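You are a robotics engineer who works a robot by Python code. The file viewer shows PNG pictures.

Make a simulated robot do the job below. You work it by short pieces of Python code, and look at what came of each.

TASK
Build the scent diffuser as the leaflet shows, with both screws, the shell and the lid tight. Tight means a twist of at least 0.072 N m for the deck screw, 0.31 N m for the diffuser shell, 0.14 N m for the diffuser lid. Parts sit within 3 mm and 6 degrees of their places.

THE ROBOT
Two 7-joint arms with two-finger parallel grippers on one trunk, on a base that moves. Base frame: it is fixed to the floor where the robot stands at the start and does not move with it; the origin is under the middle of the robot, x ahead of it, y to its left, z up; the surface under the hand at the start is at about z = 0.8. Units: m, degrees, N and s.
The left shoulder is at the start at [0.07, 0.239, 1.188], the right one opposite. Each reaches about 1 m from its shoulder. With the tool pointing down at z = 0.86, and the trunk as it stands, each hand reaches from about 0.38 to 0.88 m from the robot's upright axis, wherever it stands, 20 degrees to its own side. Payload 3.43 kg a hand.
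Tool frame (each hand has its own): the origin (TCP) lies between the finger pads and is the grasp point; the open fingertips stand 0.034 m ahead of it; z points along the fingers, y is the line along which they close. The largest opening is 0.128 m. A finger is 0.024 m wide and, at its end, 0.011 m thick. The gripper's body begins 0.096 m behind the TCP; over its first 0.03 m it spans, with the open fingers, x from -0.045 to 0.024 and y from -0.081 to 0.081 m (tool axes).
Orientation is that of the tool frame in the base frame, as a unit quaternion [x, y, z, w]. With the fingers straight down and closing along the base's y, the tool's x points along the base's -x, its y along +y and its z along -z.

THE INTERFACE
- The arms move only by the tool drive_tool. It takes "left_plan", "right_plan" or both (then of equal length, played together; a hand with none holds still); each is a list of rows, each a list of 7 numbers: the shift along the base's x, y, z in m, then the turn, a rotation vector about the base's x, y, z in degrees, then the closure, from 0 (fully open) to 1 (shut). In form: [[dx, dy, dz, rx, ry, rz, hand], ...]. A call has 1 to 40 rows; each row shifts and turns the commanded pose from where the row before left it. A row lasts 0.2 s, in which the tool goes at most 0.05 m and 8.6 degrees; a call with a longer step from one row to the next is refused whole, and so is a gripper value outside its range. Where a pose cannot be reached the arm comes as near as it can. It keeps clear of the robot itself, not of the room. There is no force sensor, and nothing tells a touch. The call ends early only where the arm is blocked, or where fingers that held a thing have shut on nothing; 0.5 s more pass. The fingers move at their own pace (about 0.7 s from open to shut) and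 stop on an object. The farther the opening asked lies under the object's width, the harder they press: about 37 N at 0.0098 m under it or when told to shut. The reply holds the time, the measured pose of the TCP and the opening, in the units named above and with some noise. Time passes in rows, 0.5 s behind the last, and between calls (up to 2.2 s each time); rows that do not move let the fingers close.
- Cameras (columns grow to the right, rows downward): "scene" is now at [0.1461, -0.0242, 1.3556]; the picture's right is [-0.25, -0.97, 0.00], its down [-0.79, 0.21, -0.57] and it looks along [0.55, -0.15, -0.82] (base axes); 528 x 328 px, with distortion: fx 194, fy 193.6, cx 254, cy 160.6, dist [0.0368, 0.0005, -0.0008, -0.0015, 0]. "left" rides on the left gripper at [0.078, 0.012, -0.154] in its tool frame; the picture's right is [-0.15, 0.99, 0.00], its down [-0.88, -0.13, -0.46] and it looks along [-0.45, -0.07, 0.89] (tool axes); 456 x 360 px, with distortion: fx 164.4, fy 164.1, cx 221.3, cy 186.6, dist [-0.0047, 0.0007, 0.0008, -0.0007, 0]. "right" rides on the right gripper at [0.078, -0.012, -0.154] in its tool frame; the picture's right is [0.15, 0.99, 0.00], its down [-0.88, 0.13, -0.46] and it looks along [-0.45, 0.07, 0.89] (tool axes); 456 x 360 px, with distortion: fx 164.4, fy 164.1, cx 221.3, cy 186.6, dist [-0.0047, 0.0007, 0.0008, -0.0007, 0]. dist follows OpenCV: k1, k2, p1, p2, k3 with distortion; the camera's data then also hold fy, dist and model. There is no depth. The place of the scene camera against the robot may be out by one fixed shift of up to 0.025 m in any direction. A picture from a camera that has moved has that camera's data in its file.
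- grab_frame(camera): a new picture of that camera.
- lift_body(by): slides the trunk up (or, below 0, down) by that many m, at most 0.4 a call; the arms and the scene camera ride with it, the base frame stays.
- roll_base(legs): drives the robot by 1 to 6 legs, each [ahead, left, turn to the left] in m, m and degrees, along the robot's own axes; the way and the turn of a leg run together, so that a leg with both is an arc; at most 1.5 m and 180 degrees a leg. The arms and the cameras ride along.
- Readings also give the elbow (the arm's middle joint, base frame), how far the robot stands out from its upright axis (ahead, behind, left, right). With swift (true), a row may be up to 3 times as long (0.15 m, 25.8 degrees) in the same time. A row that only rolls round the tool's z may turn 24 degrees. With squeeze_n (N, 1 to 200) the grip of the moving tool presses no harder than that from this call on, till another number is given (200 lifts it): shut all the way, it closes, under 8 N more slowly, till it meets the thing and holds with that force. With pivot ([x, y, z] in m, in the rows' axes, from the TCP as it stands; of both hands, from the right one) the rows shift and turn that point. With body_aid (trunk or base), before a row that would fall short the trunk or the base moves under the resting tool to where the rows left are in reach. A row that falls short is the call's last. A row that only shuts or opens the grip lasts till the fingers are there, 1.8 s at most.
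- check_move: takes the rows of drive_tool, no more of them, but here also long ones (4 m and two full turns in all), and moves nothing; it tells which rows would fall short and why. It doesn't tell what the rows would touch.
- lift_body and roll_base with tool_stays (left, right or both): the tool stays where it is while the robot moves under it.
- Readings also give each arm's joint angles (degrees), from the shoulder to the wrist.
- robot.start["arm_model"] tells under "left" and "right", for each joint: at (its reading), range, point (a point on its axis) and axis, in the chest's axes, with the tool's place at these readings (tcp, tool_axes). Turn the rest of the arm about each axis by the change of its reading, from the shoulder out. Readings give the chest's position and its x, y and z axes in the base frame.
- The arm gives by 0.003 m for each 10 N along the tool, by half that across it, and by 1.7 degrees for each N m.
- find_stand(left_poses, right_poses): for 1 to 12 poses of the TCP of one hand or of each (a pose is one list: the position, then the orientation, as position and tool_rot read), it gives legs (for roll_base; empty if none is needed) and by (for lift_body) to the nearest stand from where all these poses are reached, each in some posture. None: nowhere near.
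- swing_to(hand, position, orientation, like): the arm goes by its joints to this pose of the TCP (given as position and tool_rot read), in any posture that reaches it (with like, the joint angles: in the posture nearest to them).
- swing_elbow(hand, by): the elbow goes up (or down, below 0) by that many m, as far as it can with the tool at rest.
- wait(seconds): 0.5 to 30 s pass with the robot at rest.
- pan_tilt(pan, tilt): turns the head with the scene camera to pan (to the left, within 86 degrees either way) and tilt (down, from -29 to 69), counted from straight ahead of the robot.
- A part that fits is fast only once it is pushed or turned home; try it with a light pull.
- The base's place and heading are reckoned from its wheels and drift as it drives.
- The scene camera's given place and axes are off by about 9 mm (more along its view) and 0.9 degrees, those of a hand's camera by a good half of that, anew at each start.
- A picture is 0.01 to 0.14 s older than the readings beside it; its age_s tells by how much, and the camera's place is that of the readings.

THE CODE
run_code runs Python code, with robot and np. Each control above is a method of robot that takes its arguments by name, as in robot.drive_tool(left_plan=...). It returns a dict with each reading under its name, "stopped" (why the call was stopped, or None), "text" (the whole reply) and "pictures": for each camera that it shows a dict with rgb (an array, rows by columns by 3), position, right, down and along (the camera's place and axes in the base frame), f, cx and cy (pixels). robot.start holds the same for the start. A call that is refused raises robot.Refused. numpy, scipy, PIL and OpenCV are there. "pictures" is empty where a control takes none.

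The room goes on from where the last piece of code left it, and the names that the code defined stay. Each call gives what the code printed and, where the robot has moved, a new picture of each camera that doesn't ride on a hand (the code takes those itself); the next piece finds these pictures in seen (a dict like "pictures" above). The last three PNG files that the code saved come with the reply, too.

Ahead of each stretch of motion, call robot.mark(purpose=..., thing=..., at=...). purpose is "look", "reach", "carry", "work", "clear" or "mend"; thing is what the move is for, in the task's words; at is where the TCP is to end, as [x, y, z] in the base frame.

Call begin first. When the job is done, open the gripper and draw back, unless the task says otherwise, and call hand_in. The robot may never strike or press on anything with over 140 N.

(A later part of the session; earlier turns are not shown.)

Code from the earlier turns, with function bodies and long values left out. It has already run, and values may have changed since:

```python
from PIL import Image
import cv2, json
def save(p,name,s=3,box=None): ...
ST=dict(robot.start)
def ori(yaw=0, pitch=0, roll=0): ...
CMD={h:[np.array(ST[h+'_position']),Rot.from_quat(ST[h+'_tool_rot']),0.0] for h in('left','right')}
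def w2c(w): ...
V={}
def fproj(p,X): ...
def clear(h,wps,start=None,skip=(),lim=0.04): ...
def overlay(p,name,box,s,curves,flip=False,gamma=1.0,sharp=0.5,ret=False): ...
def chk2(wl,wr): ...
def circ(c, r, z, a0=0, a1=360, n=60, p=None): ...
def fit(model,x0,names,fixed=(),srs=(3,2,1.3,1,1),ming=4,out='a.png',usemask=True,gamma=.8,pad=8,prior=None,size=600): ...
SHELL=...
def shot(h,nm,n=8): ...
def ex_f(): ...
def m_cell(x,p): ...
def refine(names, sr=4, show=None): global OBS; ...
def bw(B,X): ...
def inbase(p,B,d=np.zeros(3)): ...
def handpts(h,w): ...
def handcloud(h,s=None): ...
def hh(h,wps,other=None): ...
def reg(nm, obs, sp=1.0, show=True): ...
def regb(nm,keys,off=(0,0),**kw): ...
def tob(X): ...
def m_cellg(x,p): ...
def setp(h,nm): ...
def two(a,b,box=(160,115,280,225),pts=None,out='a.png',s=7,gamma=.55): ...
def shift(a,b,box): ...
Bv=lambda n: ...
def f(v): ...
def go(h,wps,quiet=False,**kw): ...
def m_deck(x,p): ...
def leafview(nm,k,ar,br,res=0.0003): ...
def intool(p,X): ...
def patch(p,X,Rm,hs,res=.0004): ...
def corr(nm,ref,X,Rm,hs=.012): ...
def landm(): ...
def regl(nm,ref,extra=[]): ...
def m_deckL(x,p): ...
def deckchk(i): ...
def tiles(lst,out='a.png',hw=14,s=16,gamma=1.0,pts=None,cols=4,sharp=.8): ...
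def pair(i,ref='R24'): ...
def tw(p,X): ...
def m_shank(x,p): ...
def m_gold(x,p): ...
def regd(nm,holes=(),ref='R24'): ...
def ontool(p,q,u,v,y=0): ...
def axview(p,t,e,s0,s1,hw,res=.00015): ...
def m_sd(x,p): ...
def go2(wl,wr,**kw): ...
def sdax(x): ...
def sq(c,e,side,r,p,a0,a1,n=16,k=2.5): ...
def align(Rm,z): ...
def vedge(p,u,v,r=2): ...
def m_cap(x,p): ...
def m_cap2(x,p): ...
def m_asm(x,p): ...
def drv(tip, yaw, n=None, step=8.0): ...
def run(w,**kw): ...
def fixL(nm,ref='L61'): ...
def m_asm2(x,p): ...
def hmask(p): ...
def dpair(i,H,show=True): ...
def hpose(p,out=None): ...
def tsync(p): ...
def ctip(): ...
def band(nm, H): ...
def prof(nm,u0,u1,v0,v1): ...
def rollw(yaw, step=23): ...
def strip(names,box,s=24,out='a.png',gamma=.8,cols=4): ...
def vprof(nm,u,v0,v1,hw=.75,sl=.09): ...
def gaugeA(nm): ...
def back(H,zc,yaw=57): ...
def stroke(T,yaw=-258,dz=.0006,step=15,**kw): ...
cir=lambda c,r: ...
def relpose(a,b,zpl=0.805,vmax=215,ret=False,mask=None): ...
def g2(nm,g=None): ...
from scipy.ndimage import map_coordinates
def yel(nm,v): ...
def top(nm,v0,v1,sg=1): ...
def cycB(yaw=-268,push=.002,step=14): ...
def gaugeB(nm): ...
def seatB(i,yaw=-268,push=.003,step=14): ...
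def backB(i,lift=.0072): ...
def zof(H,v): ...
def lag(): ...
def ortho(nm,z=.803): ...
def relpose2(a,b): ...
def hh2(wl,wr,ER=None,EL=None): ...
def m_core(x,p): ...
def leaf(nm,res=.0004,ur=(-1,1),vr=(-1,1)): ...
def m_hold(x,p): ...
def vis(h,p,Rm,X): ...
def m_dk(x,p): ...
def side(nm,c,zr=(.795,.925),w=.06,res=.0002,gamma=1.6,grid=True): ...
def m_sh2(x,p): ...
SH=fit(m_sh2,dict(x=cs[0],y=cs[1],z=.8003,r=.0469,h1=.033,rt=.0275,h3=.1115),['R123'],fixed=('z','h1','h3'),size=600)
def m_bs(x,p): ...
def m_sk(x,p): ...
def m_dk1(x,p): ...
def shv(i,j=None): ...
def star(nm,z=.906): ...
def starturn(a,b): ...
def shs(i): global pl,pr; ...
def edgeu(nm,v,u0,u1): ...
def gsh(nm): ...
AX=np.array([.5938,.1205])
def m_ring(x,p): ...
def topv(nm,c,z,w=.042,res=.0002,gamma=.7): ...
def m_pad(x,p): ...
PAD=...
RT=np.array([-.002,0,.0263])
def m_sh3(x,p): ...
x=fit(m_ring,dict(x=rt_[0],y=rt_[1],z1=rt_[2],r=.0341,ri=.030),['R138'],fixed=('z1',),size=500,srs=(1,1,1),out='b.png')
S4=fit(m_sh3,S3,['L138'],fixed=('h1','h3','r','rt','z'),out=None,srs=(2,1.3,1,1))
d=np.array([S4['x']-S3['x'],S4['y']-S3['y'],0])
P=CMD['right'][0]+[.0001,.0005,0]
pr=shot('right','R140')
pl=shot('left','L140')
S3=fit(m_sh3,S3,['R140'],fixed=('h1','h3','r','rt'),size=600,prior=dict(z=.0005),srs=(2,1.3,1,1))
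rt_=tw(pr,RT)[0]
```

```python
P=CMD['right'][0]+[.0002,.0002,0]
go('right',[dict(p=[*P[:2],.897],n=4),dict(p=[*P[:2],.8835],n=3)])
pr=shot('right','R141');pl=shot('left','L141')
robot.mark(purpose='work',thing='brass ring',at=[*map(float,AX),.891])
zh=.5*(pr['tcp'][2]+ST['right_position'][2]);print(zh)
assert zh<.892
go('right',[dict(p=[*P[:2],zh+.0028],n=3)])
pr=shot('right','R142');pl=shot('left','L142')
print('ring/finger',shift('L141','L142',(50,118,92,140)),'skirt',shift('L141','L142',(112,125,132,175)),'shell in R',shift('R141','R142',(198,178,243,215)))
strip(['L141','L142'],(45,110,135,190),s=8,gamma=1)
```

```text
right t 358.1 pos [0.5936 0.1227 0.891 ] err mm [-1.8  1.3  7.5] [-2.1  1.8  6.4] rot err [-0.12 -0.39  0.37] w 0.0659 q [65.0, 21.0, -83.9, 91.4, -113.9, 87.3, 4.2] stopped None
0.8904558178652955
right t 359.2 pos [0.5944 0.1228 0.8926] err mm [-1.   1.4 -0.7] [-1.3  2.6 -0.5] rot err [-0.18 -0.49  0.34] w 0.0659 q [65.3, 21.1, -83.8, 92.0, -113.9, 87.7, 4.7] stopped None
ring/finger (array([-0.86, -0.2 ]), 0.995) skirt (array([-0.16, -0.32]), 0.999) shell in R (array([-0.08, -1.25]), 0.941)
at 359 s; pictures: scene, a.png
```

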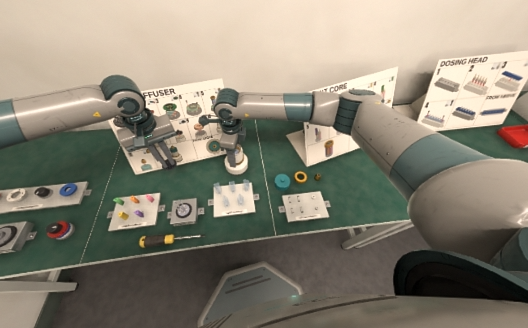

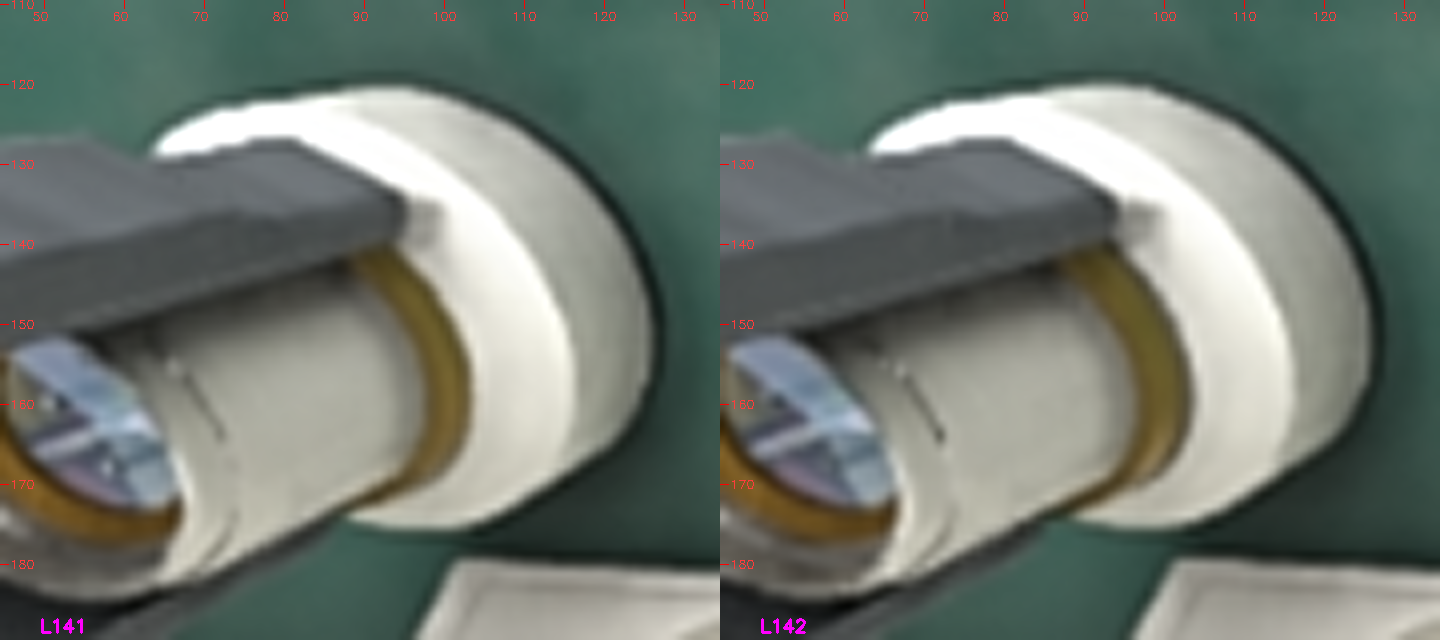

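```python
def enh(nm,box,s,lo=None,hi=None):
    f=V[nm]['flt'][box[1]:box[3],box[0]:box[2]].astype(np.float32);f=cv2.resize(f,None,fx=s,fy=s,interpolation=cv2.INTER_CUBIC);lo=np.percentile(f,8) if lo is None else lo;hi=f.max() if hi is None else hi
    im=(np.clip((f-lo)/(hi-lo),0,1)*255).astype(np.uint8);cv2.putText(im,nm,(5,im.shape[0]-8),0,.6,(255,0,255),2);return im
Image.fromarray(np.hstack([enh('L131',(0,150,60,220),9,120),enh('L136',(0,150,60,220),9,100),enh('L129',(0,150,60,220),9,120)])).save('a.png')
Image.fromarray(np.hstack([enh('R130',(188,135,253,180),12,60),enh('R123',(188,125,253,170),12,150)])).save('b.png')
Image.fromarray(np.hstack([side(n,[SHELL['x'],SHELL['y']],zr=(.82,.87),w=.05,res=.000125,gamma=2) for n in('L70','L40')])).save('c.png')
```

```text
at 359 s; pictures: a.png, b.png, c.png
```

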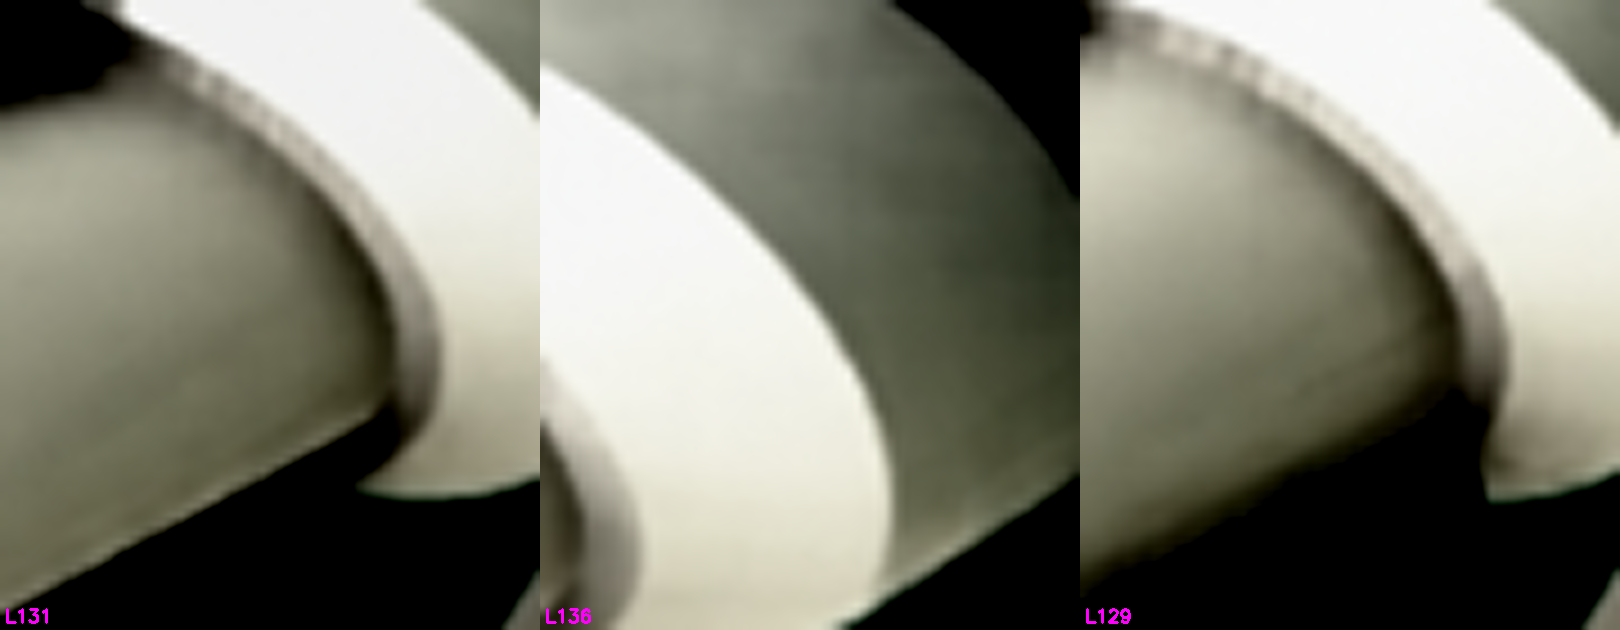

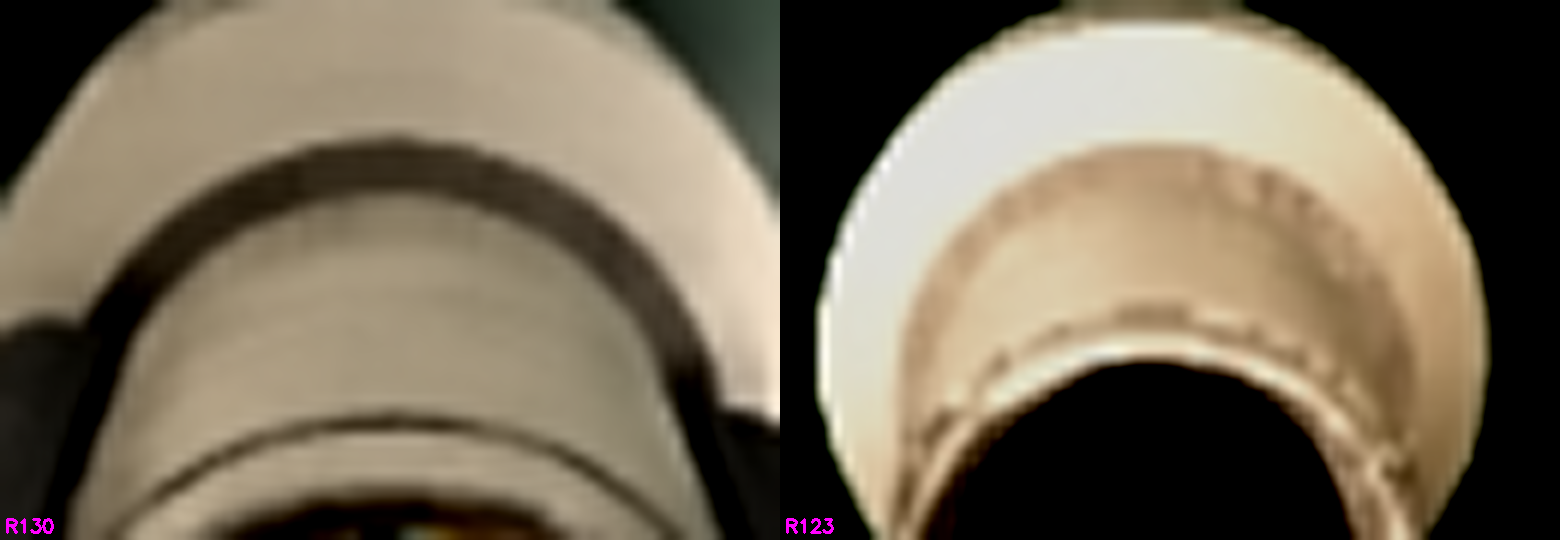

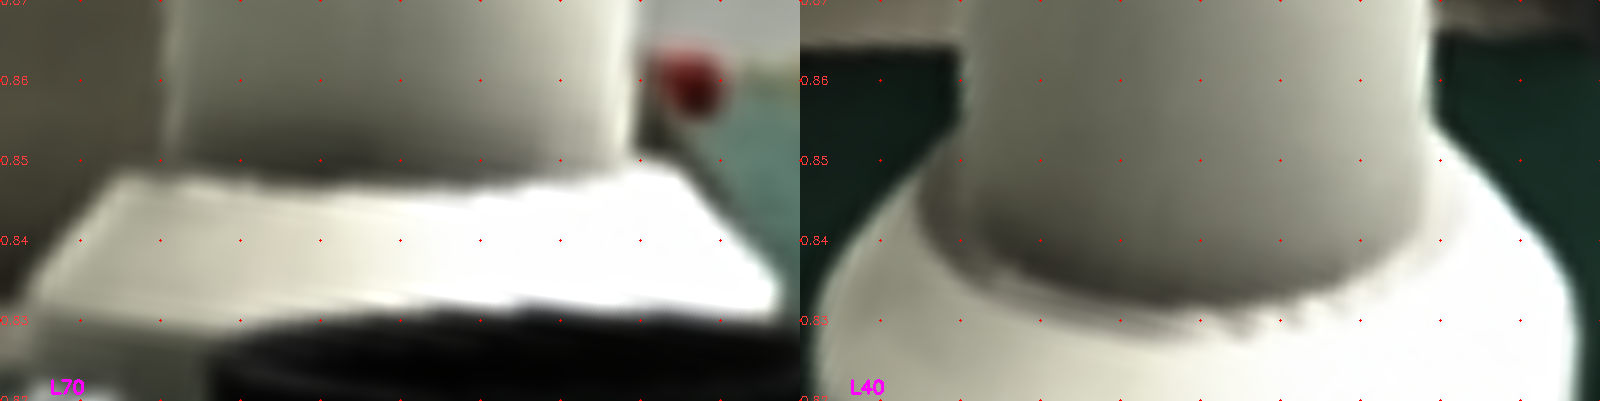

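```python
def rayprof(nm,c,r,zr,angs=(-20,-10,0,10,20)):
    p=V[nm];off=np.arctan2(*(p['position'][:2]-np.array(c[:2]))[::-1]);zs=np.arange(*zr,.0001);out=[]
    for a in angs:
        a=off+np.radians(a);uv=fproj(p,np.c_[zs*0+c[0]+r*np.cos(a),zs*0+c[1]+r*np.sin(a),zs]);out.append([map_coordinates(p['flt'][...,k],uv.T[::-1],order=3) for k in range(3)])
    return zs,np.mean(out,0)
def plot(curves,out='a.png',W=1200,H=600):
    im=np.full((H,W,3),255,np.uint8);x0=min(c[0].min() for c in curves);x1=max(c[0].max() for c in curves);cols=[(0,0,0),(255,0,0),(0,150,0),(0,0,255),(200,0,200),(0,170,170)]
    for x in np.arange(np.ceil(x0*1000),x1*1000,2): u=int((x/1e3-x0)/(x1-x0)*W);cv2.line(im,(u,0),(u,H),(225,225,225));cv2.putText(im,'%d'%x,(u-10,H-4),0,.35,(0,0,0),1)
    for (x,y),c in zip(curves,cols): cv2.polylines(im,[np.c_[(x-x0)/(x1-x0)*W,H-y/260*H].astype(np.int32)],False,c,1,cv2.LINE_AA)
    Image.fromarray(im).save(out)
cur=[]
for nm in('L138','L141','L142'):
    fixL(nm,'L138')
    s=fit(lambda x,p:[circ((x['x'],x['y']),.0472,.8063+.033,-60,80,30,p)],dict(x=S4['x'],y=S4['y']),[nm],out=None,srs=(1.5,1,1))
    zs,a=rayprof(nm,(s['x'],s['y']),.0345,(.845,.875),angs=(10,20,30));cur.append((zs,a[2]))
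plot(cur)
ims=[overlay(V[n],None,(185,140,256,228),7,[],gamma=1,ret=True) for n in('R124','R141','R142')];Image.fromarray(np.hstack(ims)).save('b.png')
```

```text
fit x=0.5953(0.2), y=0.1199(0.2) med res 0.09 n 29
fit x=0.5958(0.2), y=0.1201(0.2) med res 0.1 n 30
fit x=0.5953(0.2), y=0.1199(0.2) med res 0.1 n 29
at 359 s; pictures: a.png, b.png
```

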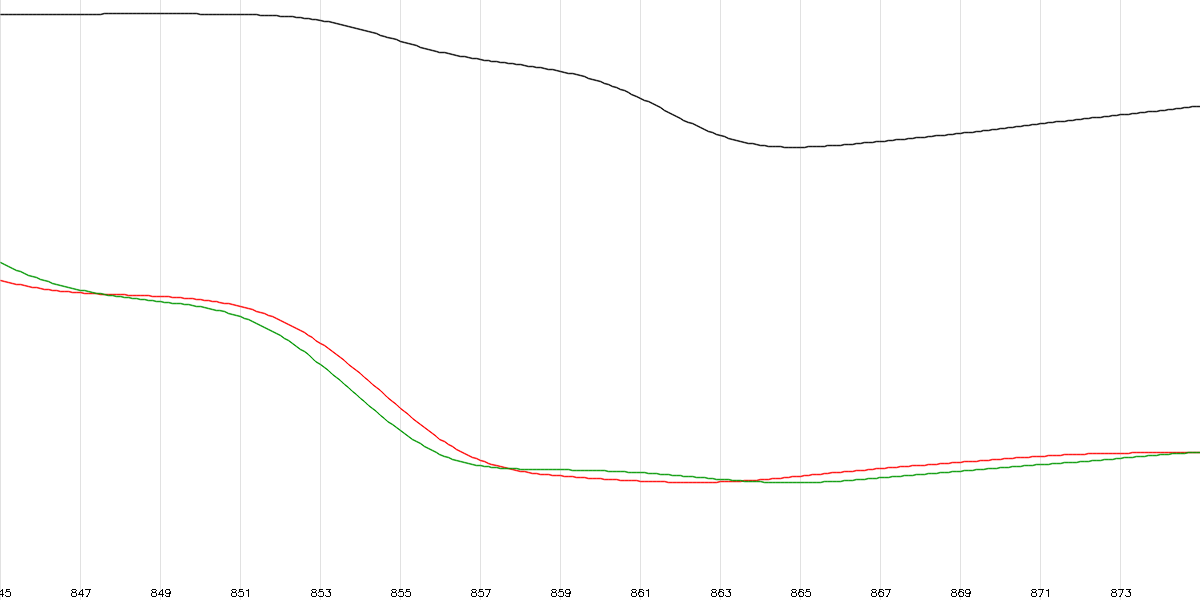

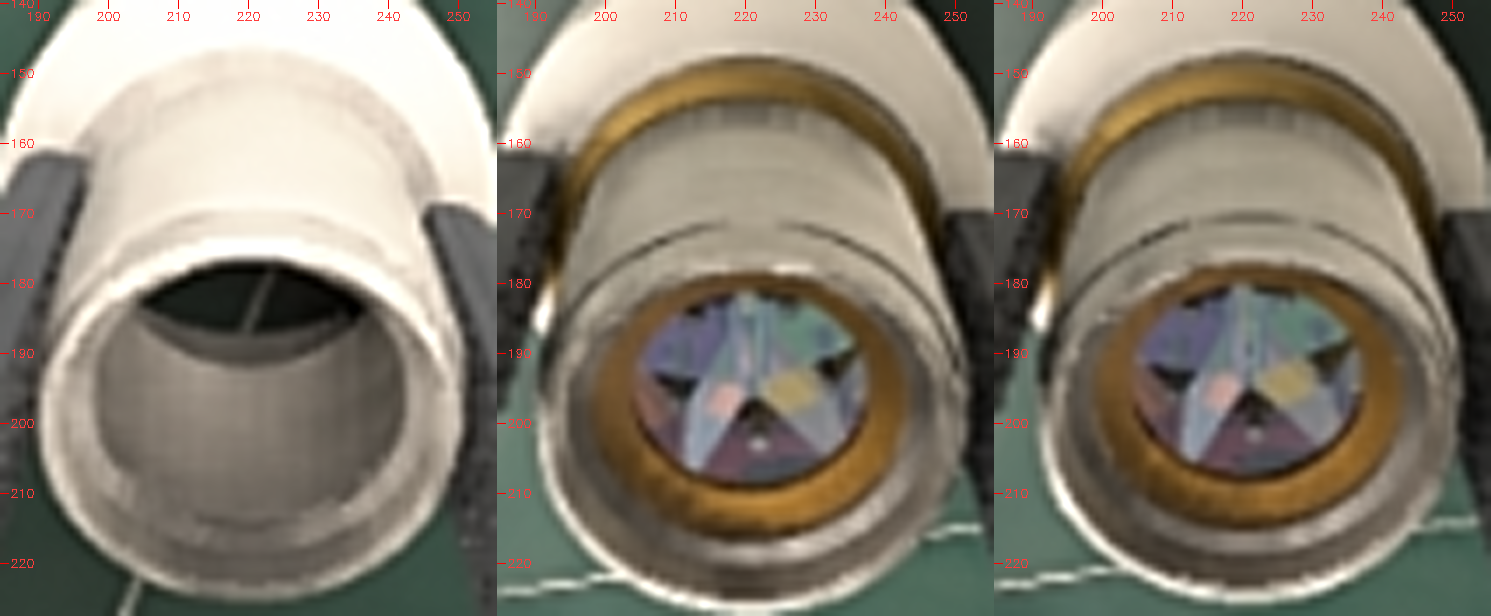

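```python
go('right',[dict(p=[*P[:2],.8915],n=1),dict(c=w2c(.074),n=1),dict(p=[*P[:2],.8938],n=1),dict(n=1),dict(c=1,n=1)],squeeze_n=200)
shot('right','R143');shot('left','L143')
go('right',[dict(p=[*P[:2],.8825],n=3)])
pr=shot('right','R144');pl=shot('left','L144');print('slip',shift('R143','R144',(198,178,243,215)),shift('R143','R144',(200,142,242,160)))
zh=.5*(pr['tcp'][2]+ST['right_position'][2]);print(zh)
go('right',[dict(p=[*P[:2],zh+.0028],n=3)])
pr=shot('right','R145');pl=shot('left','L145')
print('ring/finger',shift('L144','L145',(50,118,92,140)),'skirt',shift('L144','L145',(112,125,132,175)),'shell in R',shift('R144','R145',(198,178,243,215)))
strip(['L143','L144','L145'],(60,110,135,190),s=7,gamma=1)
```

```text
right t 361.2 pos [0.5947 0.1235 0.8944] err mm [-0.8  2.1  0.6] [-1.2  1.   1.5] rot err [-0.2  -0.29  0.44] w 0.0656 q [65.4, 21.1, -83.8, 91.8, -113.6, 87.8, 4.5] stopped None
right t 362.4 pos [0.5948 0.1227 0.8924] err mm [-0.6  1.3  9.9] [-0.3  2.8 11.5] rot err [-0.43 -0.45  0.42] w 0.0656 q [65.3, 20.7, -83.9, 91.1, -113.8, 87.6, 4.1] stopped None
slip (array([-0.02,  1.19]), 0.958) (array([-0.42,  0.54]), 0.987)
0.8932003222970797
right t 363.6 pos [0.5951 0.1223 0.8954] err mm [-0.4  0.9 -0.6] [-0.9  1.4 -0.8] rot err [-0.34 -0.43  0.4 ] w 0.0657 q [65.4, 21.1, -83.7, 92.1, -113.6, 88.0, 4.7] stopped None
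ring/finger (array([-1.3 , -0.93]), 0.982) skirt (array([-0.41, -0.73]), 0.998) shell in R (array([ 0.69, -1.84]), 0.944)
at 364 s; pictures: scene, a.png
```

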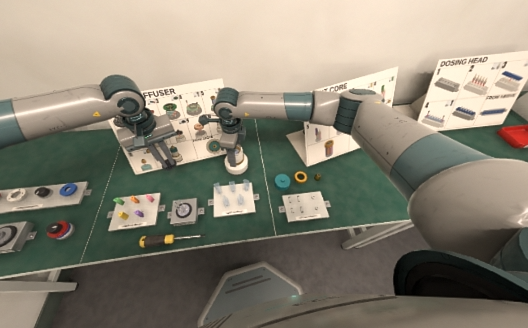

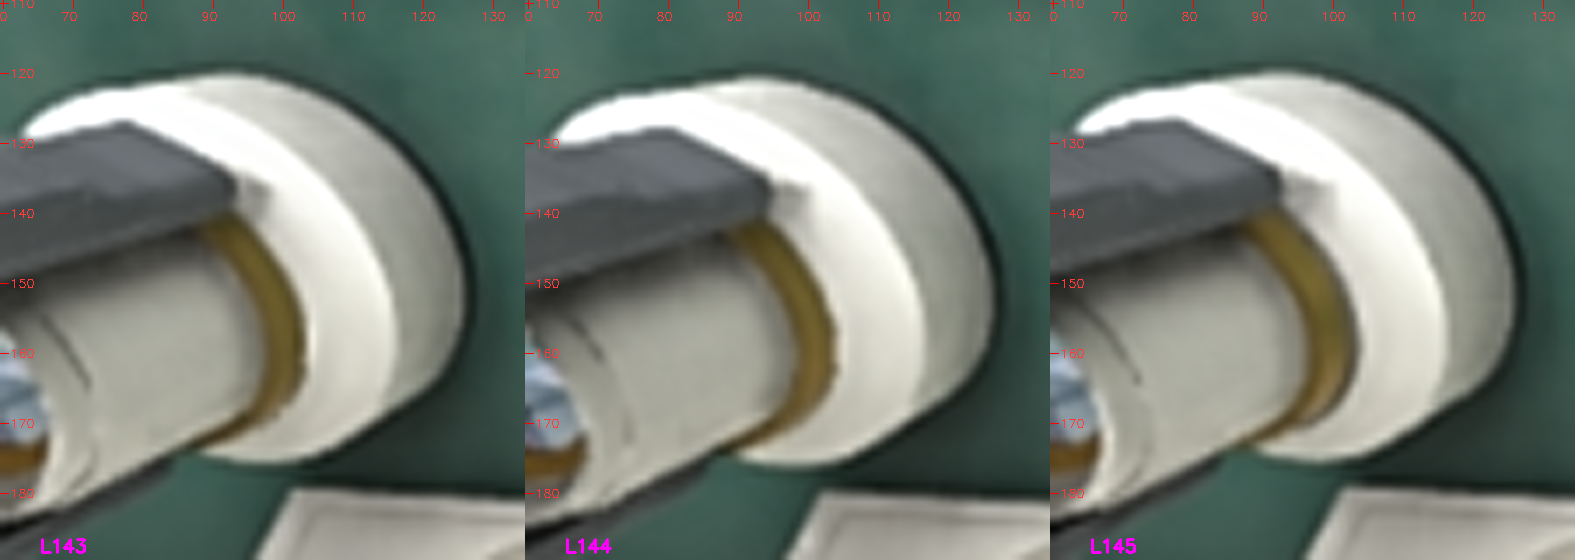

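```python
go('right',[dict(p=[*P[:2],.915],n=2),dict(p=[*P[:2],.897],n=2),dict(p=[*P[:2],.8855],n=3)])
pr=shot('right','R146');pl=shot('left','L146');print(shift('R144','R146',(198,178,243,215)))
S3=fit(m_sh2,{**SH,'x':.594,'y':.1206,'z':.8065},['R146'],fixed=('h1','h3','r','rt'),size=500,prior=dict(z=.0005),srs=(2,1.3,1,1))
AX=np.array([.594,.1205])
pp=np.array([PAD['x'],PAD['y'],.8375]);RP=ori(-125)
wr=[dict(p=[*P[:2],.8925],n=1),dict(c=w2c(.082),n=1),dict(p=[*P[:2],.95],n=3),dict(p=[P[0]-.015,P[1]-.02,.972],n=1),dict(p=[.40,-.15,.96],c=w2c(.075),n=7),dict(p=pp+[.01,.035,.06],R=RP,c=w2c(.068),n=8),dict(p=pp+[0,0,.03],n=2)]
HT=np.array([.0011,.0003,.0413]);RLA=ori(15);t=np.r_[AX+[.001,0],.9225]-RLA.apply(HT)
wl=[dict(n=9),dict(p=t+[-.002,.02,.018],n=6),dict(p=t+[0,0,.008],n=2),dict(p=t,n=1)]
setp('left','L138');clear('right',wr);clear('left',wl);hh2(wl,wr);chk2(wl,wr)
```

```text
right t 365.3 pos [0.5934 0.1232 0.8933] err mm [-2.   1.8  7.8] [-1.2  1.1  6. ] rot err [-0.43 -0.53  0.34] w 0.0657 q [65.2, 20.8, -84.0, 91.4, -113.9, 87.6, 4.4] stopped None
(array([ 0.85, -0.04]), 0.968)
fit x=0.5934(0.1), y=0.1207(0.1), z=0.8090(0.2) med res 0.1 n 48
right 23 rows; near: {'shell': (0.005, 'finger', 0), 'neck': (-0.028, 'finger', 0), 'pad': (0.019, 'finger', 22), 'table': (0.033, 'finger', 22)}
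left 18 rows; near: {'neck': (0.012, 'finger', 17)}
hand-hand [0.053 0.053 0.053 0.053 0.053 0.069 0.099 0.136 0.176 0.185 0.195 0.208
 0.224 0.237 0.249 0.281 0.313 0.353 0.393 0.434 0.474 0.492 0.511]
23 every row is in reach
at 365 s; pictures: scene, a.png
```

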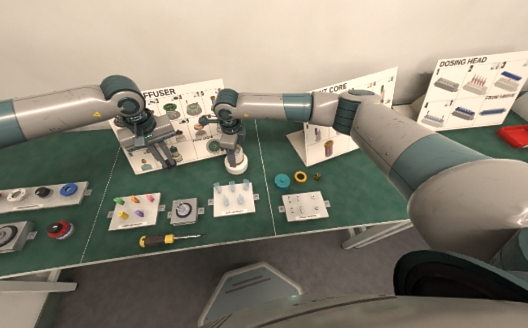

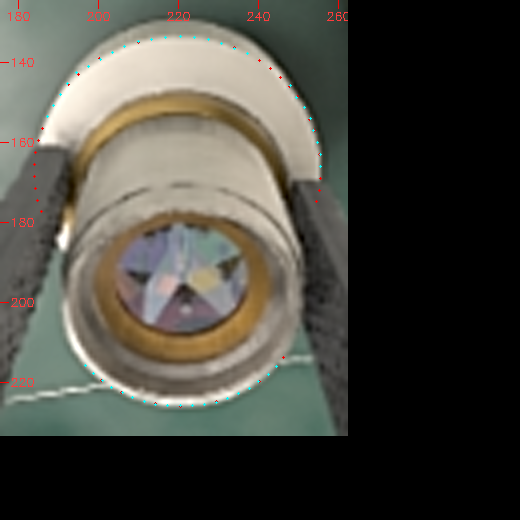

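```python
t=np.r_[AX+[.001,0],.9245]-RLA.apply(HT)
wl=[dict(n=9),dict(p=t+[-.002,.02,.016],n=6),dict(p=t+[0,0,.007],n=2),dict(p=t,n=1)]
robot.mark(purpose='carry',thing='pad holder',at=[*map(float,AX),.953])
go2(wl,wr)
pr=shot('right','R147');pl=shot('left','L147')
save(pl,'b.png',8,(180,120,265,205))
PAD=fit(m_pad,PAD,['R147'],fixed=('z0','z1'),size=400,out='c.png')
S4=fit(m_sh3,{**S4,'z':.807},['L147'],fixed=('h1','h3','r','rt'),size=600,prior=dict(z=.001),srs=(2,1.3,1,1))
hb=tw(pl,HT)[0];print(hb,'off',(hb[:2]-[S4['x'],S4['y']])*1e3,shift('L137','L147',(206,153,235,185)))
```

```text
left t 371.4 pos [0.598  0.1203 0.9666] err mm [ 1.8 -0.2  0.8] [ 0.6 -0.1 -1.1] rot err [ 0.04  0.27 -0.25] w 0.0124 q [78.0, 7.2, -91.8, 83.7, -101.4, 85.4, -88.2] stopped None
right t 371.4 pos [ 0.2806 -0.4951  0.8687] err mm [-0.4  1.2  1.2] [-1.3  1.7  0.2] rot err [-0.26 -0.03  0.17] w 0.0695 q [47.4, 99.2, -93.4, 103.9, -95.9, 44.1, -48.2] stopped None
fit x=0.2825(0.1), y=-0.4972(0.2), r=0.0230(0.2), ri=0.0076(0.2) med res 0.11 n 51
fit x=0.5952(0.3), y=0.1223(0.1), z=0.8075(1.0) med res 0.13 n 40
[0.5966 0.1203 0.9253] off [ 1.447 -1.97 ] (array([0.48, 0.69]), 0.924)
at 371 s; pictures: scene, b.png, c.png, a.png
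```

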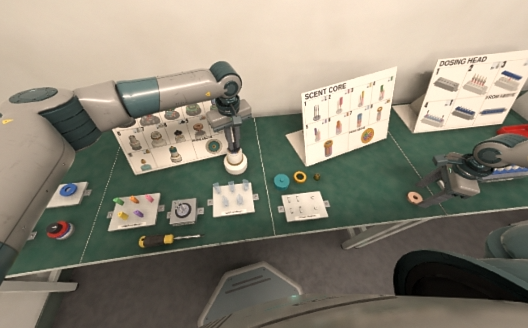

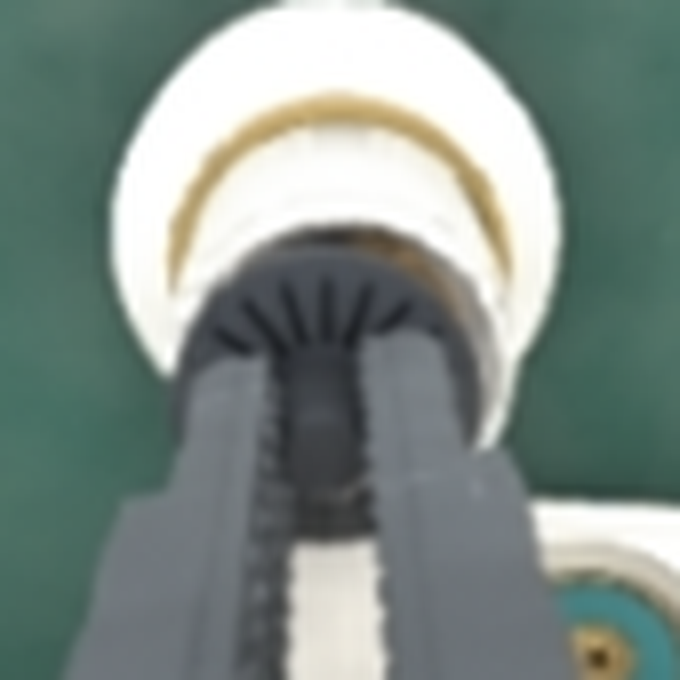

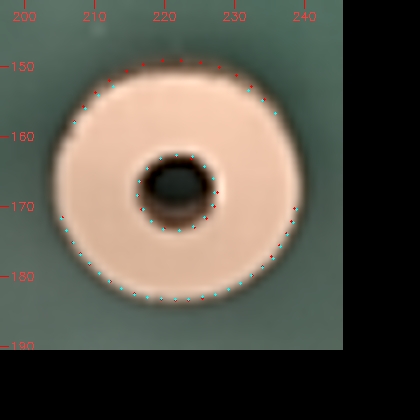

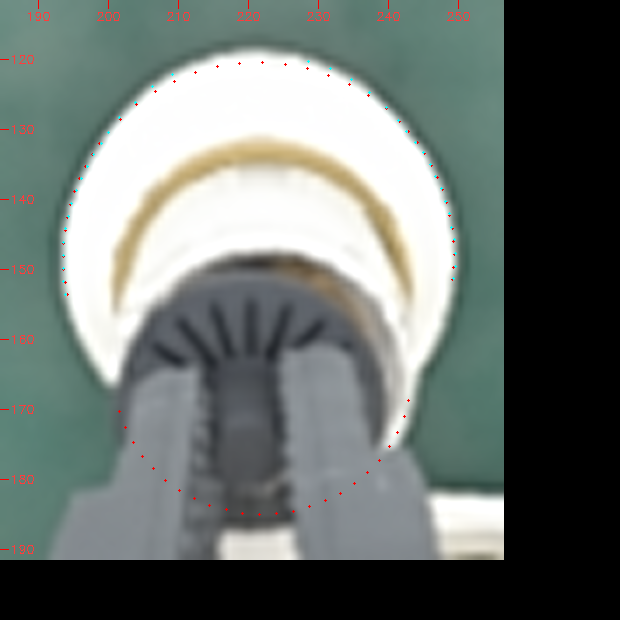

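```python
def m_mouth(x,p): return [circ((x['x'],x['y']),x['r'],x['z'],-25,25,14,p),circ((x['x'],x['y']),x['r'],x['z'],-85,-25,14,p)]
m=fit(m_mouth,dict(x=S4['x'],y=S4['y'],z=.9185,r=.0245),['L147'],fixed=('z',),size=500,srs=(1,1,1),usemask=False,prior=dict(r=.0005))
def m_disc(x,p): return [circ((x['x'],x['y']),x['r'],x['z'],60,95,10,p),circ((x['x'],x['y']),x['r'],x['z'],-100,-30,14,p),circ((x['x'],x['y']),x['r'],x['z'],168,192,8,p)]
d=fit(m_disc,dict(x=hb[0],y=hb[1],z=hb[2]+.004,r=.0236),['L147'],fixed=('z',),size=500,srs=(1,1,1),usemask=False,out='b.png')
print((d['x']-m['x'])*1e3,(d['y']-m['y'])*1e3,intool(pl,[[d['x'],d['y'],d['z']]]))
```

```text
fit x=0.5961(0.5), y=0.1229(0.3), r=0.0248(0.5) med res 0.09 n 31
fit x=0.5971(0.1), y=0.1203(0.2), r=0.0238(0.1) med res 0.09 n 31
1.0000293066809718 -2.5329803482179587 [[0.0006 0.0002 0.0373]]
at 371 s; pictures: a.png, b.png
```

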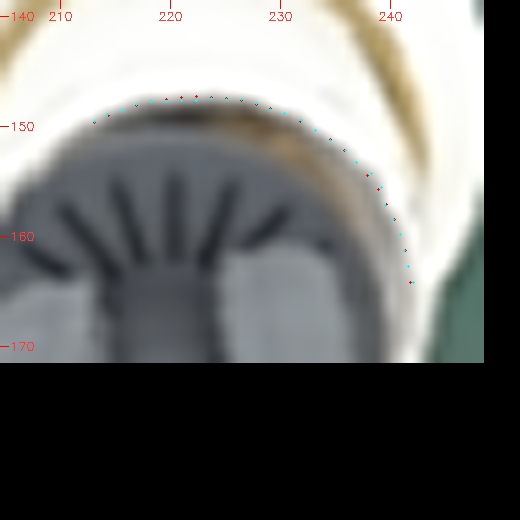

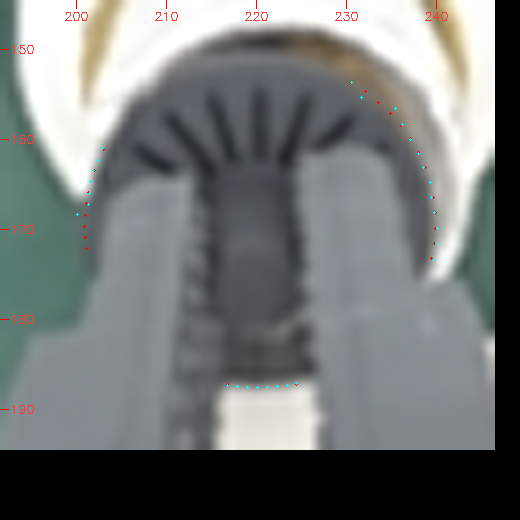

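```python
HT=np.array([.0007,.0002,.0415]);P=CMD['left'][0]+[-.0013,.0023,-.004]
go('left',[dict(p=P,n=2)])
def hoff(nm):
    global pl,S4,m
    pl=shot('left',nm)
    S4=fit(m_sh3,{**S4,'z':.807},[nm],fixed=('h1','h3','r','rt'),out=None,prior=dict(z=.001),srs=(2,1.3,1,1))
    m=fit(lambda x,p:[circ((x['x'],x['y']),x['r'],x['z'],-80,80,40,p)],dict(x=S4['x'],y=S4['y'],z=.9185,r=.0248),[nm],fixed=('z',),size=600,srs=(1,1,1),usemask=False,prior=dict(r=.0005))
    hb=tw(pl,HT)[0];print(hb,'off',(hb[:2]-[S4['x'],S4['y']])*1e3,(hb[:2]-[m['x'],m['y']])*1e3)
hoff('L148')
```

```text
left t 372.3 pos [0.5966 0.1229 0.9628] err mm [1.7 0.1 1. ] [ 2.2 -0.9 -0.3] rot err [ 0.13  0.32 -0.32] w 0.0124 q [77.7, 7.4, -92.0, 83.9, -101.7, 85.2, -88.2] stopped None
fit x=0.5949(0.3), y=0.1233(0.1), z=0.8075(0.9) med res 0.1 n 38
fit x=0.5960(0.3), y=0.1235(0.2), r=0.0251(0.3) med res 0.1 n 40
[0.5956 0.123  0.9213] off [ 0.7334 -0.3198] [-0.3574 -0.5156]
at 372 s; pictures: scene, a.png
```

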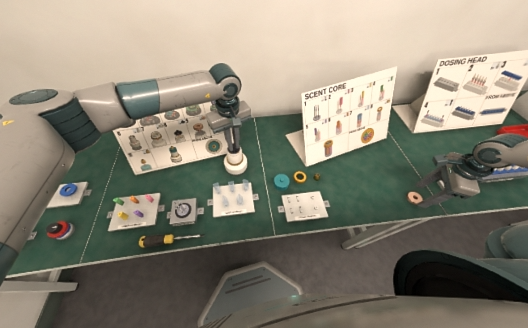

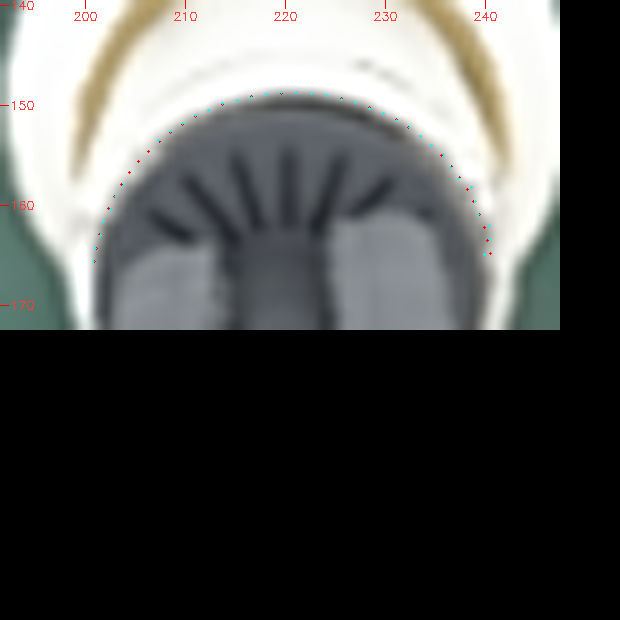

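```python
P=CMD['left'][0]+[-.0002,.0003,0]
go('left',[dict(p=P-[0,0,.007],n=3)]);hoff('L149')
if .5*(pl['tcp'][2]+ST['left_position'][2])-CMD['left'][0][2]<.0018:
    go('left',[dict(p=P-[0,0,.016],n=3)]);hoff('L150');print(shift('L149','L150',(206,153,235,185)))
save(pl,'b.png',8,(180,120,265,205))
```

```text
left t 373.2 pos [0.596  0.1222 0.9552] err mm [ 1.4 -0.9  0.4] [ 0.8 -1.2  0.8] rot err [ 0.05  0.3  -0.3 ] w 0.0124 q [77.2, 7.3, -92.3, 83.6, -102.1, 84.7, -88.3] stopped None
fit x=0.5948(0.3), y=0.1226(0.1), z=0.8065(0.9) med res 0.07 n 36
fit x=0.5954(0.2), y=0.1229(0.1), r=0.0248(0.2) med res 0.01 n 43
[0.5951 0.1223 0.9137] off [ 0.2921 -0.2695] [-0.3339 -0.6064]
left t 374.0 pos [0.5954 0.1234 0.9551] err mm [0.8 0.3 9.3] [-0.  -1.   7.7] rot err [-0.08  0.36 -0.29] w 0.0124 q [76.9, 7.3, -92.4, 83.1, -102.1, 84.5, -88.8] stopped None
fit x=0.5946(0.3), y=0.1232(0.1), z=0.8079(1.0) med res 0.1 n 37
fit x=0.5960(0.3), y=0.1235(0.1), r=0.0250(0.2) med res 0.01 n 43
[0.5944 0.1234 0.9136] off [-0.1623  0.1046] [-1.5197 -0.1533]
(array([-0.24,  0.46]), 0.983)
at 374 s; pictures: scene, a.png, b.png
```

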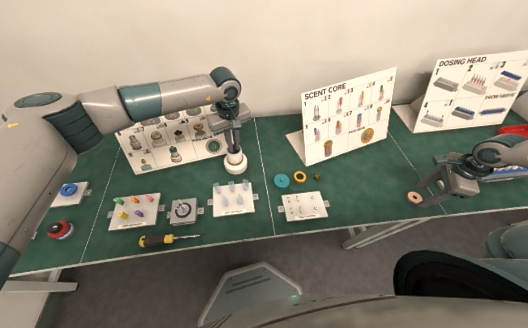

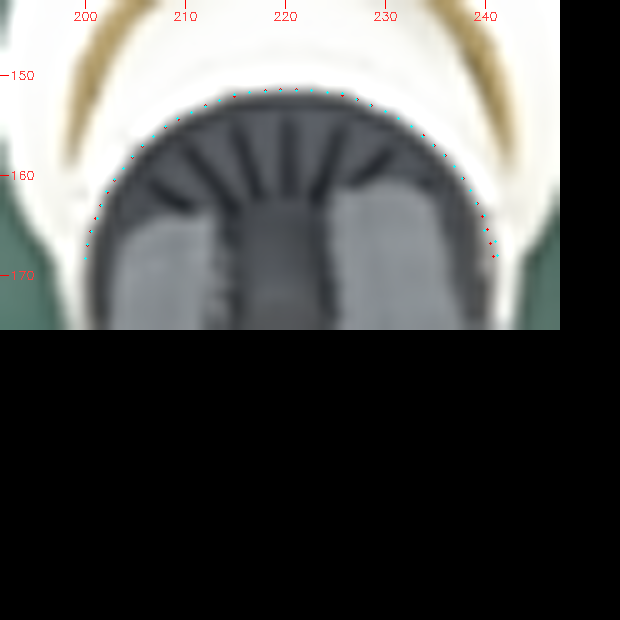

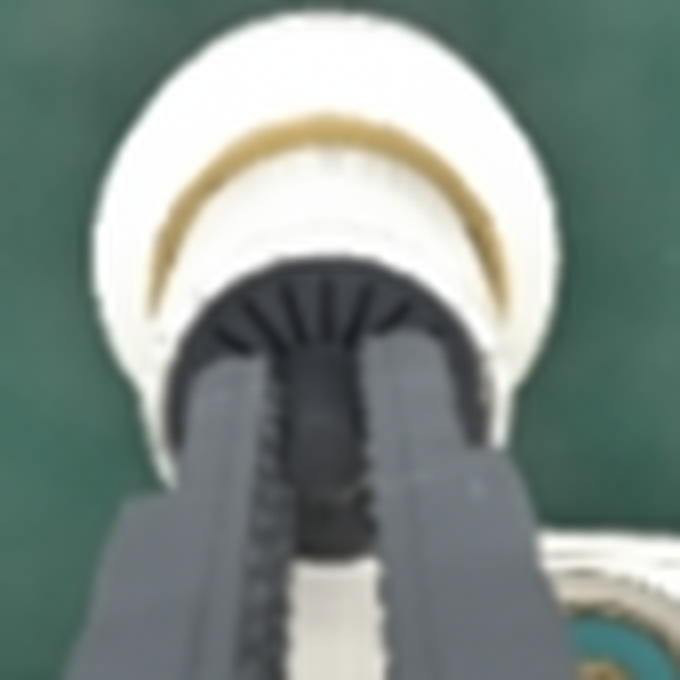

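```python
def m_top(x,p):
    c=(x['x'],x['y']);return [circ(c,.0269,x['z'],-170,-95,20,p),circ(c,.0269,x['z'],170,190,4,p)]
p=V['L140'];fixL('L140','L138');c0_=np.array([.5953,.1199])
overlay(p,'b.png',(15,135,80,195),12,[fproj(p,cir(np.r_[c0_,.9185],.0262)[::3]),fproj(p,cir(np.r_[c0_,.9125],.0225)[::3])])
robot.mark(purpose='work',thing='pad holder',at=[*map(float,AX),.957])
zh=.5*(pl['tcp'][2]+ST['left_position'][2])
go('left',[dict(p=[*P[:2],zh+.003],n=3)]);hoff('L151')
print('shell px',shift('L150','L151',(192,122,250,148)),'bg',shift('L150','L151',(60,20,180,110)))
strip(['L149','L150','L151'],(188,118,254,195),s=7,gamma=1.3,out='a.png')
```

```text
left t 375.1 pos [0.5953 0.1218 0.9575] err mm [ 0.7 -1.3  0.2] [ 0.5 -2.9 -0. ] rot err [ 0.1   0.19 -0.35] w 0.0124 q [77.4, 7.3, -92.3, 83.8, -102.1, 84.8, -88.0] stopped None
fit x=0.5942(0.3), y=0.1222(0.1), z=0.8059(1.1) med res 0.13 n 39
fit x=0.5951(0.3), y=0.1224(0.1), r=0.0251(0.2) med res 0.1 n 43
[0.5945 0.1219 0.916 ] off [ 0.2265 -0.3426] [-0.6488 -0.5308]
shell px (array([ 0.21, -0.54]), 0.996) bg (array([ 1.08, -0.35]), 0.988)
at 375 s; pictures: scene, b.png, a.png
```

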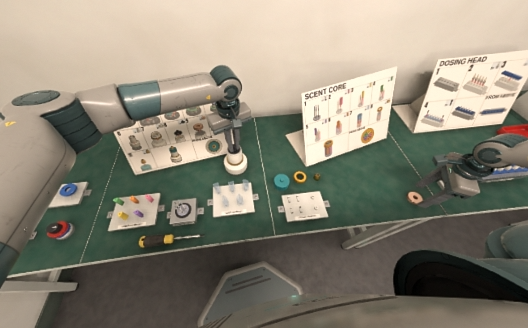

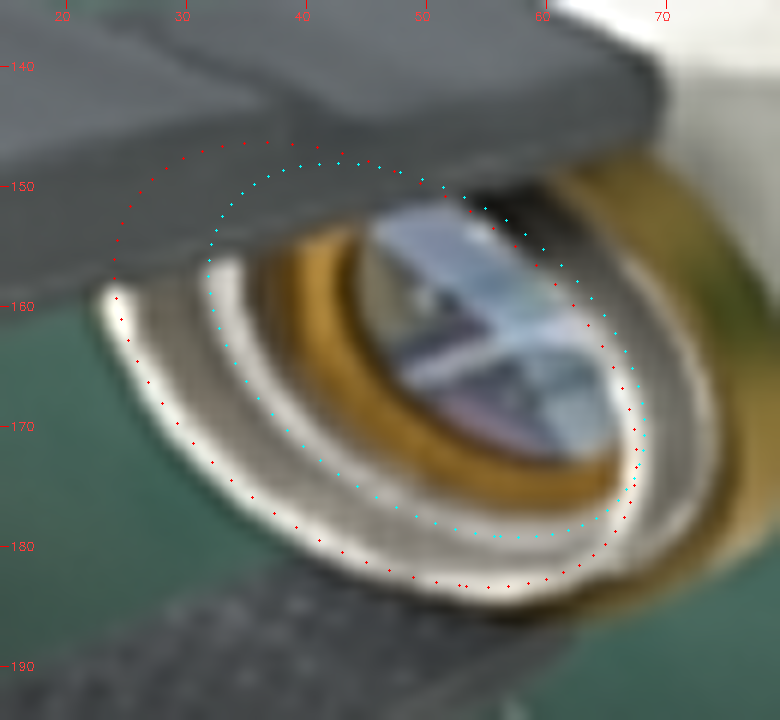

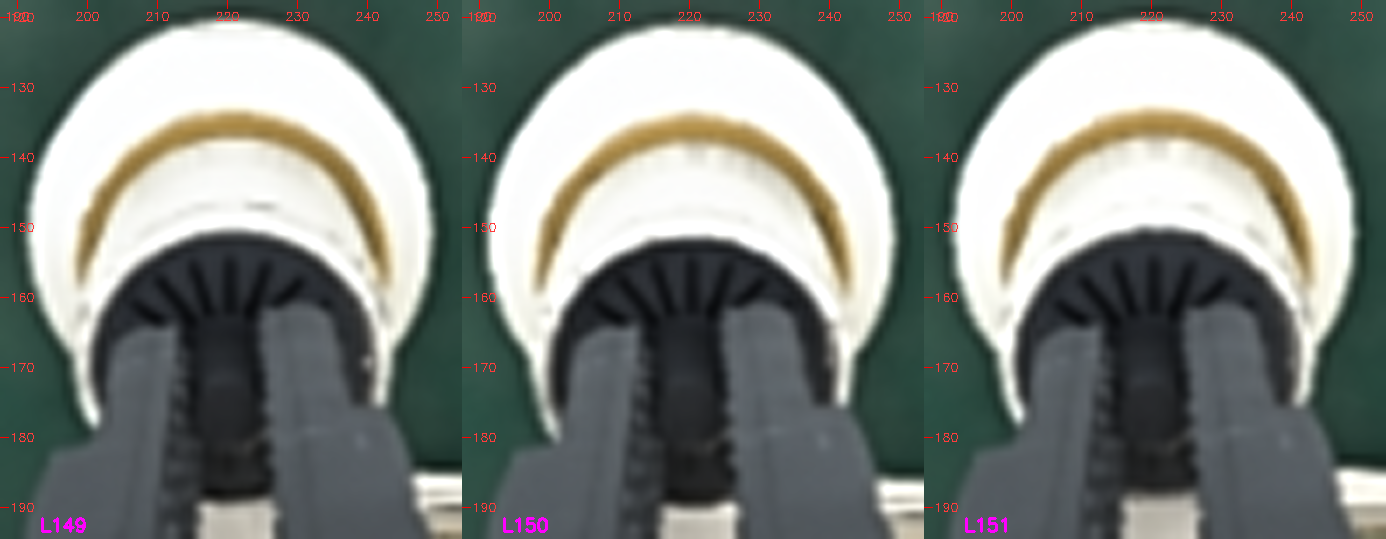

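```python
setp('right','R147');pp=np.array([PAD['x'],PAD['y'],.8396])
robot.mark(purpose='reach',thing='pad',at=[float(v) for v in pp])
wl=[dict(p=[*P[:2],zh-.004],n=2),dict(p=[*P[:2],zh-.001],n=2),dict(n=1),dict(c=w2c(.02),n=1)]
wr=[dict(p=pp+[0,0,.01],c=w2c(.062),n=2),dict(p=pp,c=w2c(.058),n=2),dict(n=1),dict(c=1,n=1)]
go2(wl,wr,squeeze_n=20)
pr=shot('right','R152');hoff('L152')
x=fit(m_pad,PAD,['R152'],fixed=('z0','z1'),size=400,out='c.png');print(intool(pr,[[x['x'],x['y'],.8003],[x['x'],x['y'],.8123]]))
```

```text
left t 377.3 pos [0.5955 0.1229 0.9523] err mm [ 0.8 -0.2 -1. ] [-0.4 -1.4 -1.3] rot err [ 0.35  0.35 -0.39] w 0.0197 q [77.0, 7.2, -92.6, 83.4, -102.2, 84.7, -88.3] stopped None
right t 377.3 pos [ 0.2817 -0.4948  0.8388] err mm [-0.9  2.4 -0.8] [ 0.1  1.9 -1. ] rot err [ 0.   -0.09  0.33] w 0.0459 q [45.6, 96.1, -95.1, 100.7, -96.2, 40.4, -48.1] stopped None
fit x=0.5949(0.2), y=0.1234(0.1), z=0.8054(0.5) med res 0.1 n 40
fit x=0.5966(0.4), y=0.1237(0.1), r=0.0254(0.3) med res 0.1 n 43
[0.5945 0.1232 0.9108] off [-0.4384 -0.2462] [-2.1083 -0.4641]
fit x=0.2805(0.2), y=-0.4964(0.2), r=0.0221(0.2), ri=0.0076(0.2) med res 0.25 n 44
[[-0.0021 -0.0001  0.0385]
 [-0.002  -0.0001  0.0265]]
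at 377 s; pictures: scene, a.png, c.png
```

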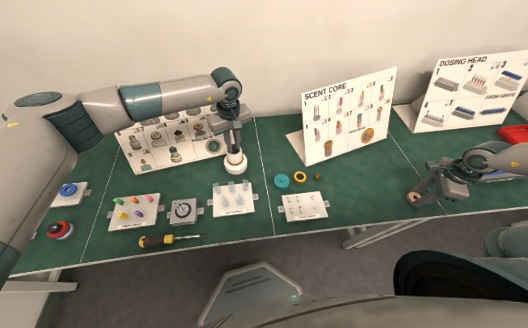

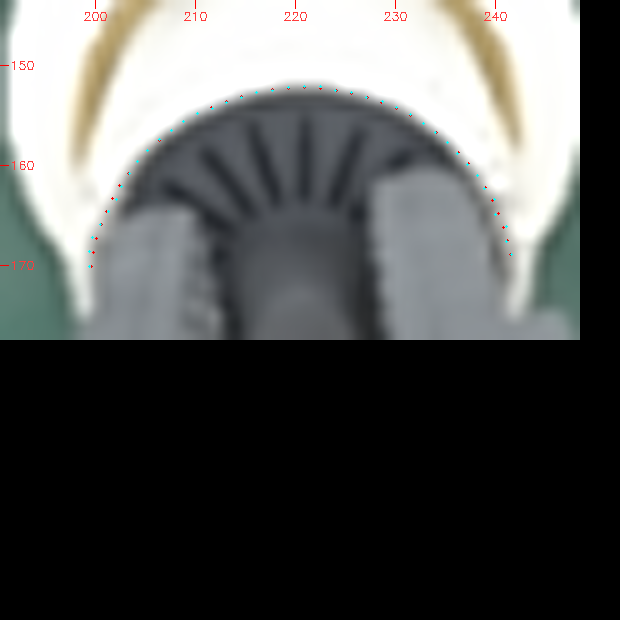

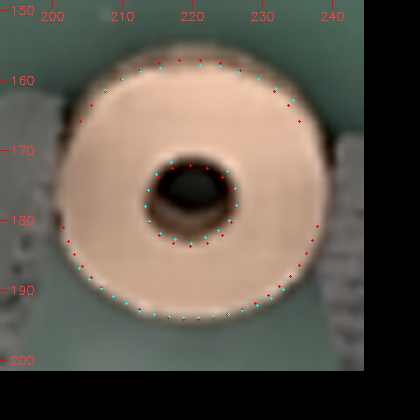

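```python
def m_pad2(x,p):
    c=(x['x'],x['y']);return [circ(c,x['r'],x['z1'],0,360,48,p),circ(c,x['ri'],x['z1'],0,360,20,p)]
x=fit(m_pad2,dict(x=x['x']+.0003,y=x['y']+.0005,r=.0225,ri=.0076,z1=.8123),['R152'],fixed=('z1',),size=400,out='c.png',srs=(1.3,1,1));PB=intool(pr,[[x['x'],x['y'],.8003]])[0];print(PB)
setp('right','R152');p0=CMD['right'][0];RA=ori(-118);t=np.r_[AX,.9405]-RA.apply(PB)
wr=[dict(p=p0+[.002,.004,.025],n=2),dict(p=[.33,-.39,.93],n=3),dict(p=[.455,-.09,.995],R=RA,n=8),dict(p=t+[-.012,-.018,.024],n=6),dict(p=t+[0,0,.008],n=2),dict(p=t,n=1)]
pL=CMD['left'][0]
wl=[dict(p=pL+[0,0,.03],n=2),dict(p=pL+[-.002,.02,.055],c=w2c(.03),n=1),dict(p=[.562,.37,1.05],c=w2c(.06),n=7)]
clear('right',wr);clear('left',wl);hh2(wl,wr)
robot.mark(purpose='carry',thing='pad',at=[*map(float,AX),.955])
go2(wl,wr)
pr=shot('right','R153');pl=shot('left','L153')
save(pr,'a.png',8,(180,120,260,205));save(pl,'b.png',8,(45,115,145,195))
```

```text
fit x=0.2813(0.2), y=-0.4952(0.1), r=0.0236(0.1), ri=0.0077(0.2) med res 0.13 n 51
[-0.0006 -0.0002  0.0385]
right 22 rows; near: {'pad': (-0.004, 'finger', 0), 'table': (0.011, 'finger', 0), 'neck': (0.027, 'finger', 21)}
left 10 rows; near: {'neck': (0.009, 'finger', 0)}
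hand-hand [0.511 0.509 0.489 0.477 0.466 0.453 0.44  0.428 0.416 0.405 0.365 0.324
 0.284 0.248 0.212 0.177 0.145 0.116 0.09  0.083 0.076 0.076]
left t 382.9 pos [0.5659 0.3684 1.0516] err mm [ 3.9 -1.6  1.6] [ 2.3 -1.8 -0.7] rot err [-0.17  0.14 -0.4 ] w 0.0598 q [83.7, 40.5, -87.4, 110.8, -95.1, 90.1, -95.2] stopped None
right t 382.9 pos [0.5938 0.1204 0.9784] err mm [-0.7 -0.6 -0.6] [ 0.9 -1.5 -0. ] rot err [ 0.02 -0.19  0.46] w 0.0459 q [71.1, 22.4, -80.0, 97.2, -107.5, 94.5, 10.0] stopped None
at 383 s; pictures: scene, c.png, a.png, b.png
```

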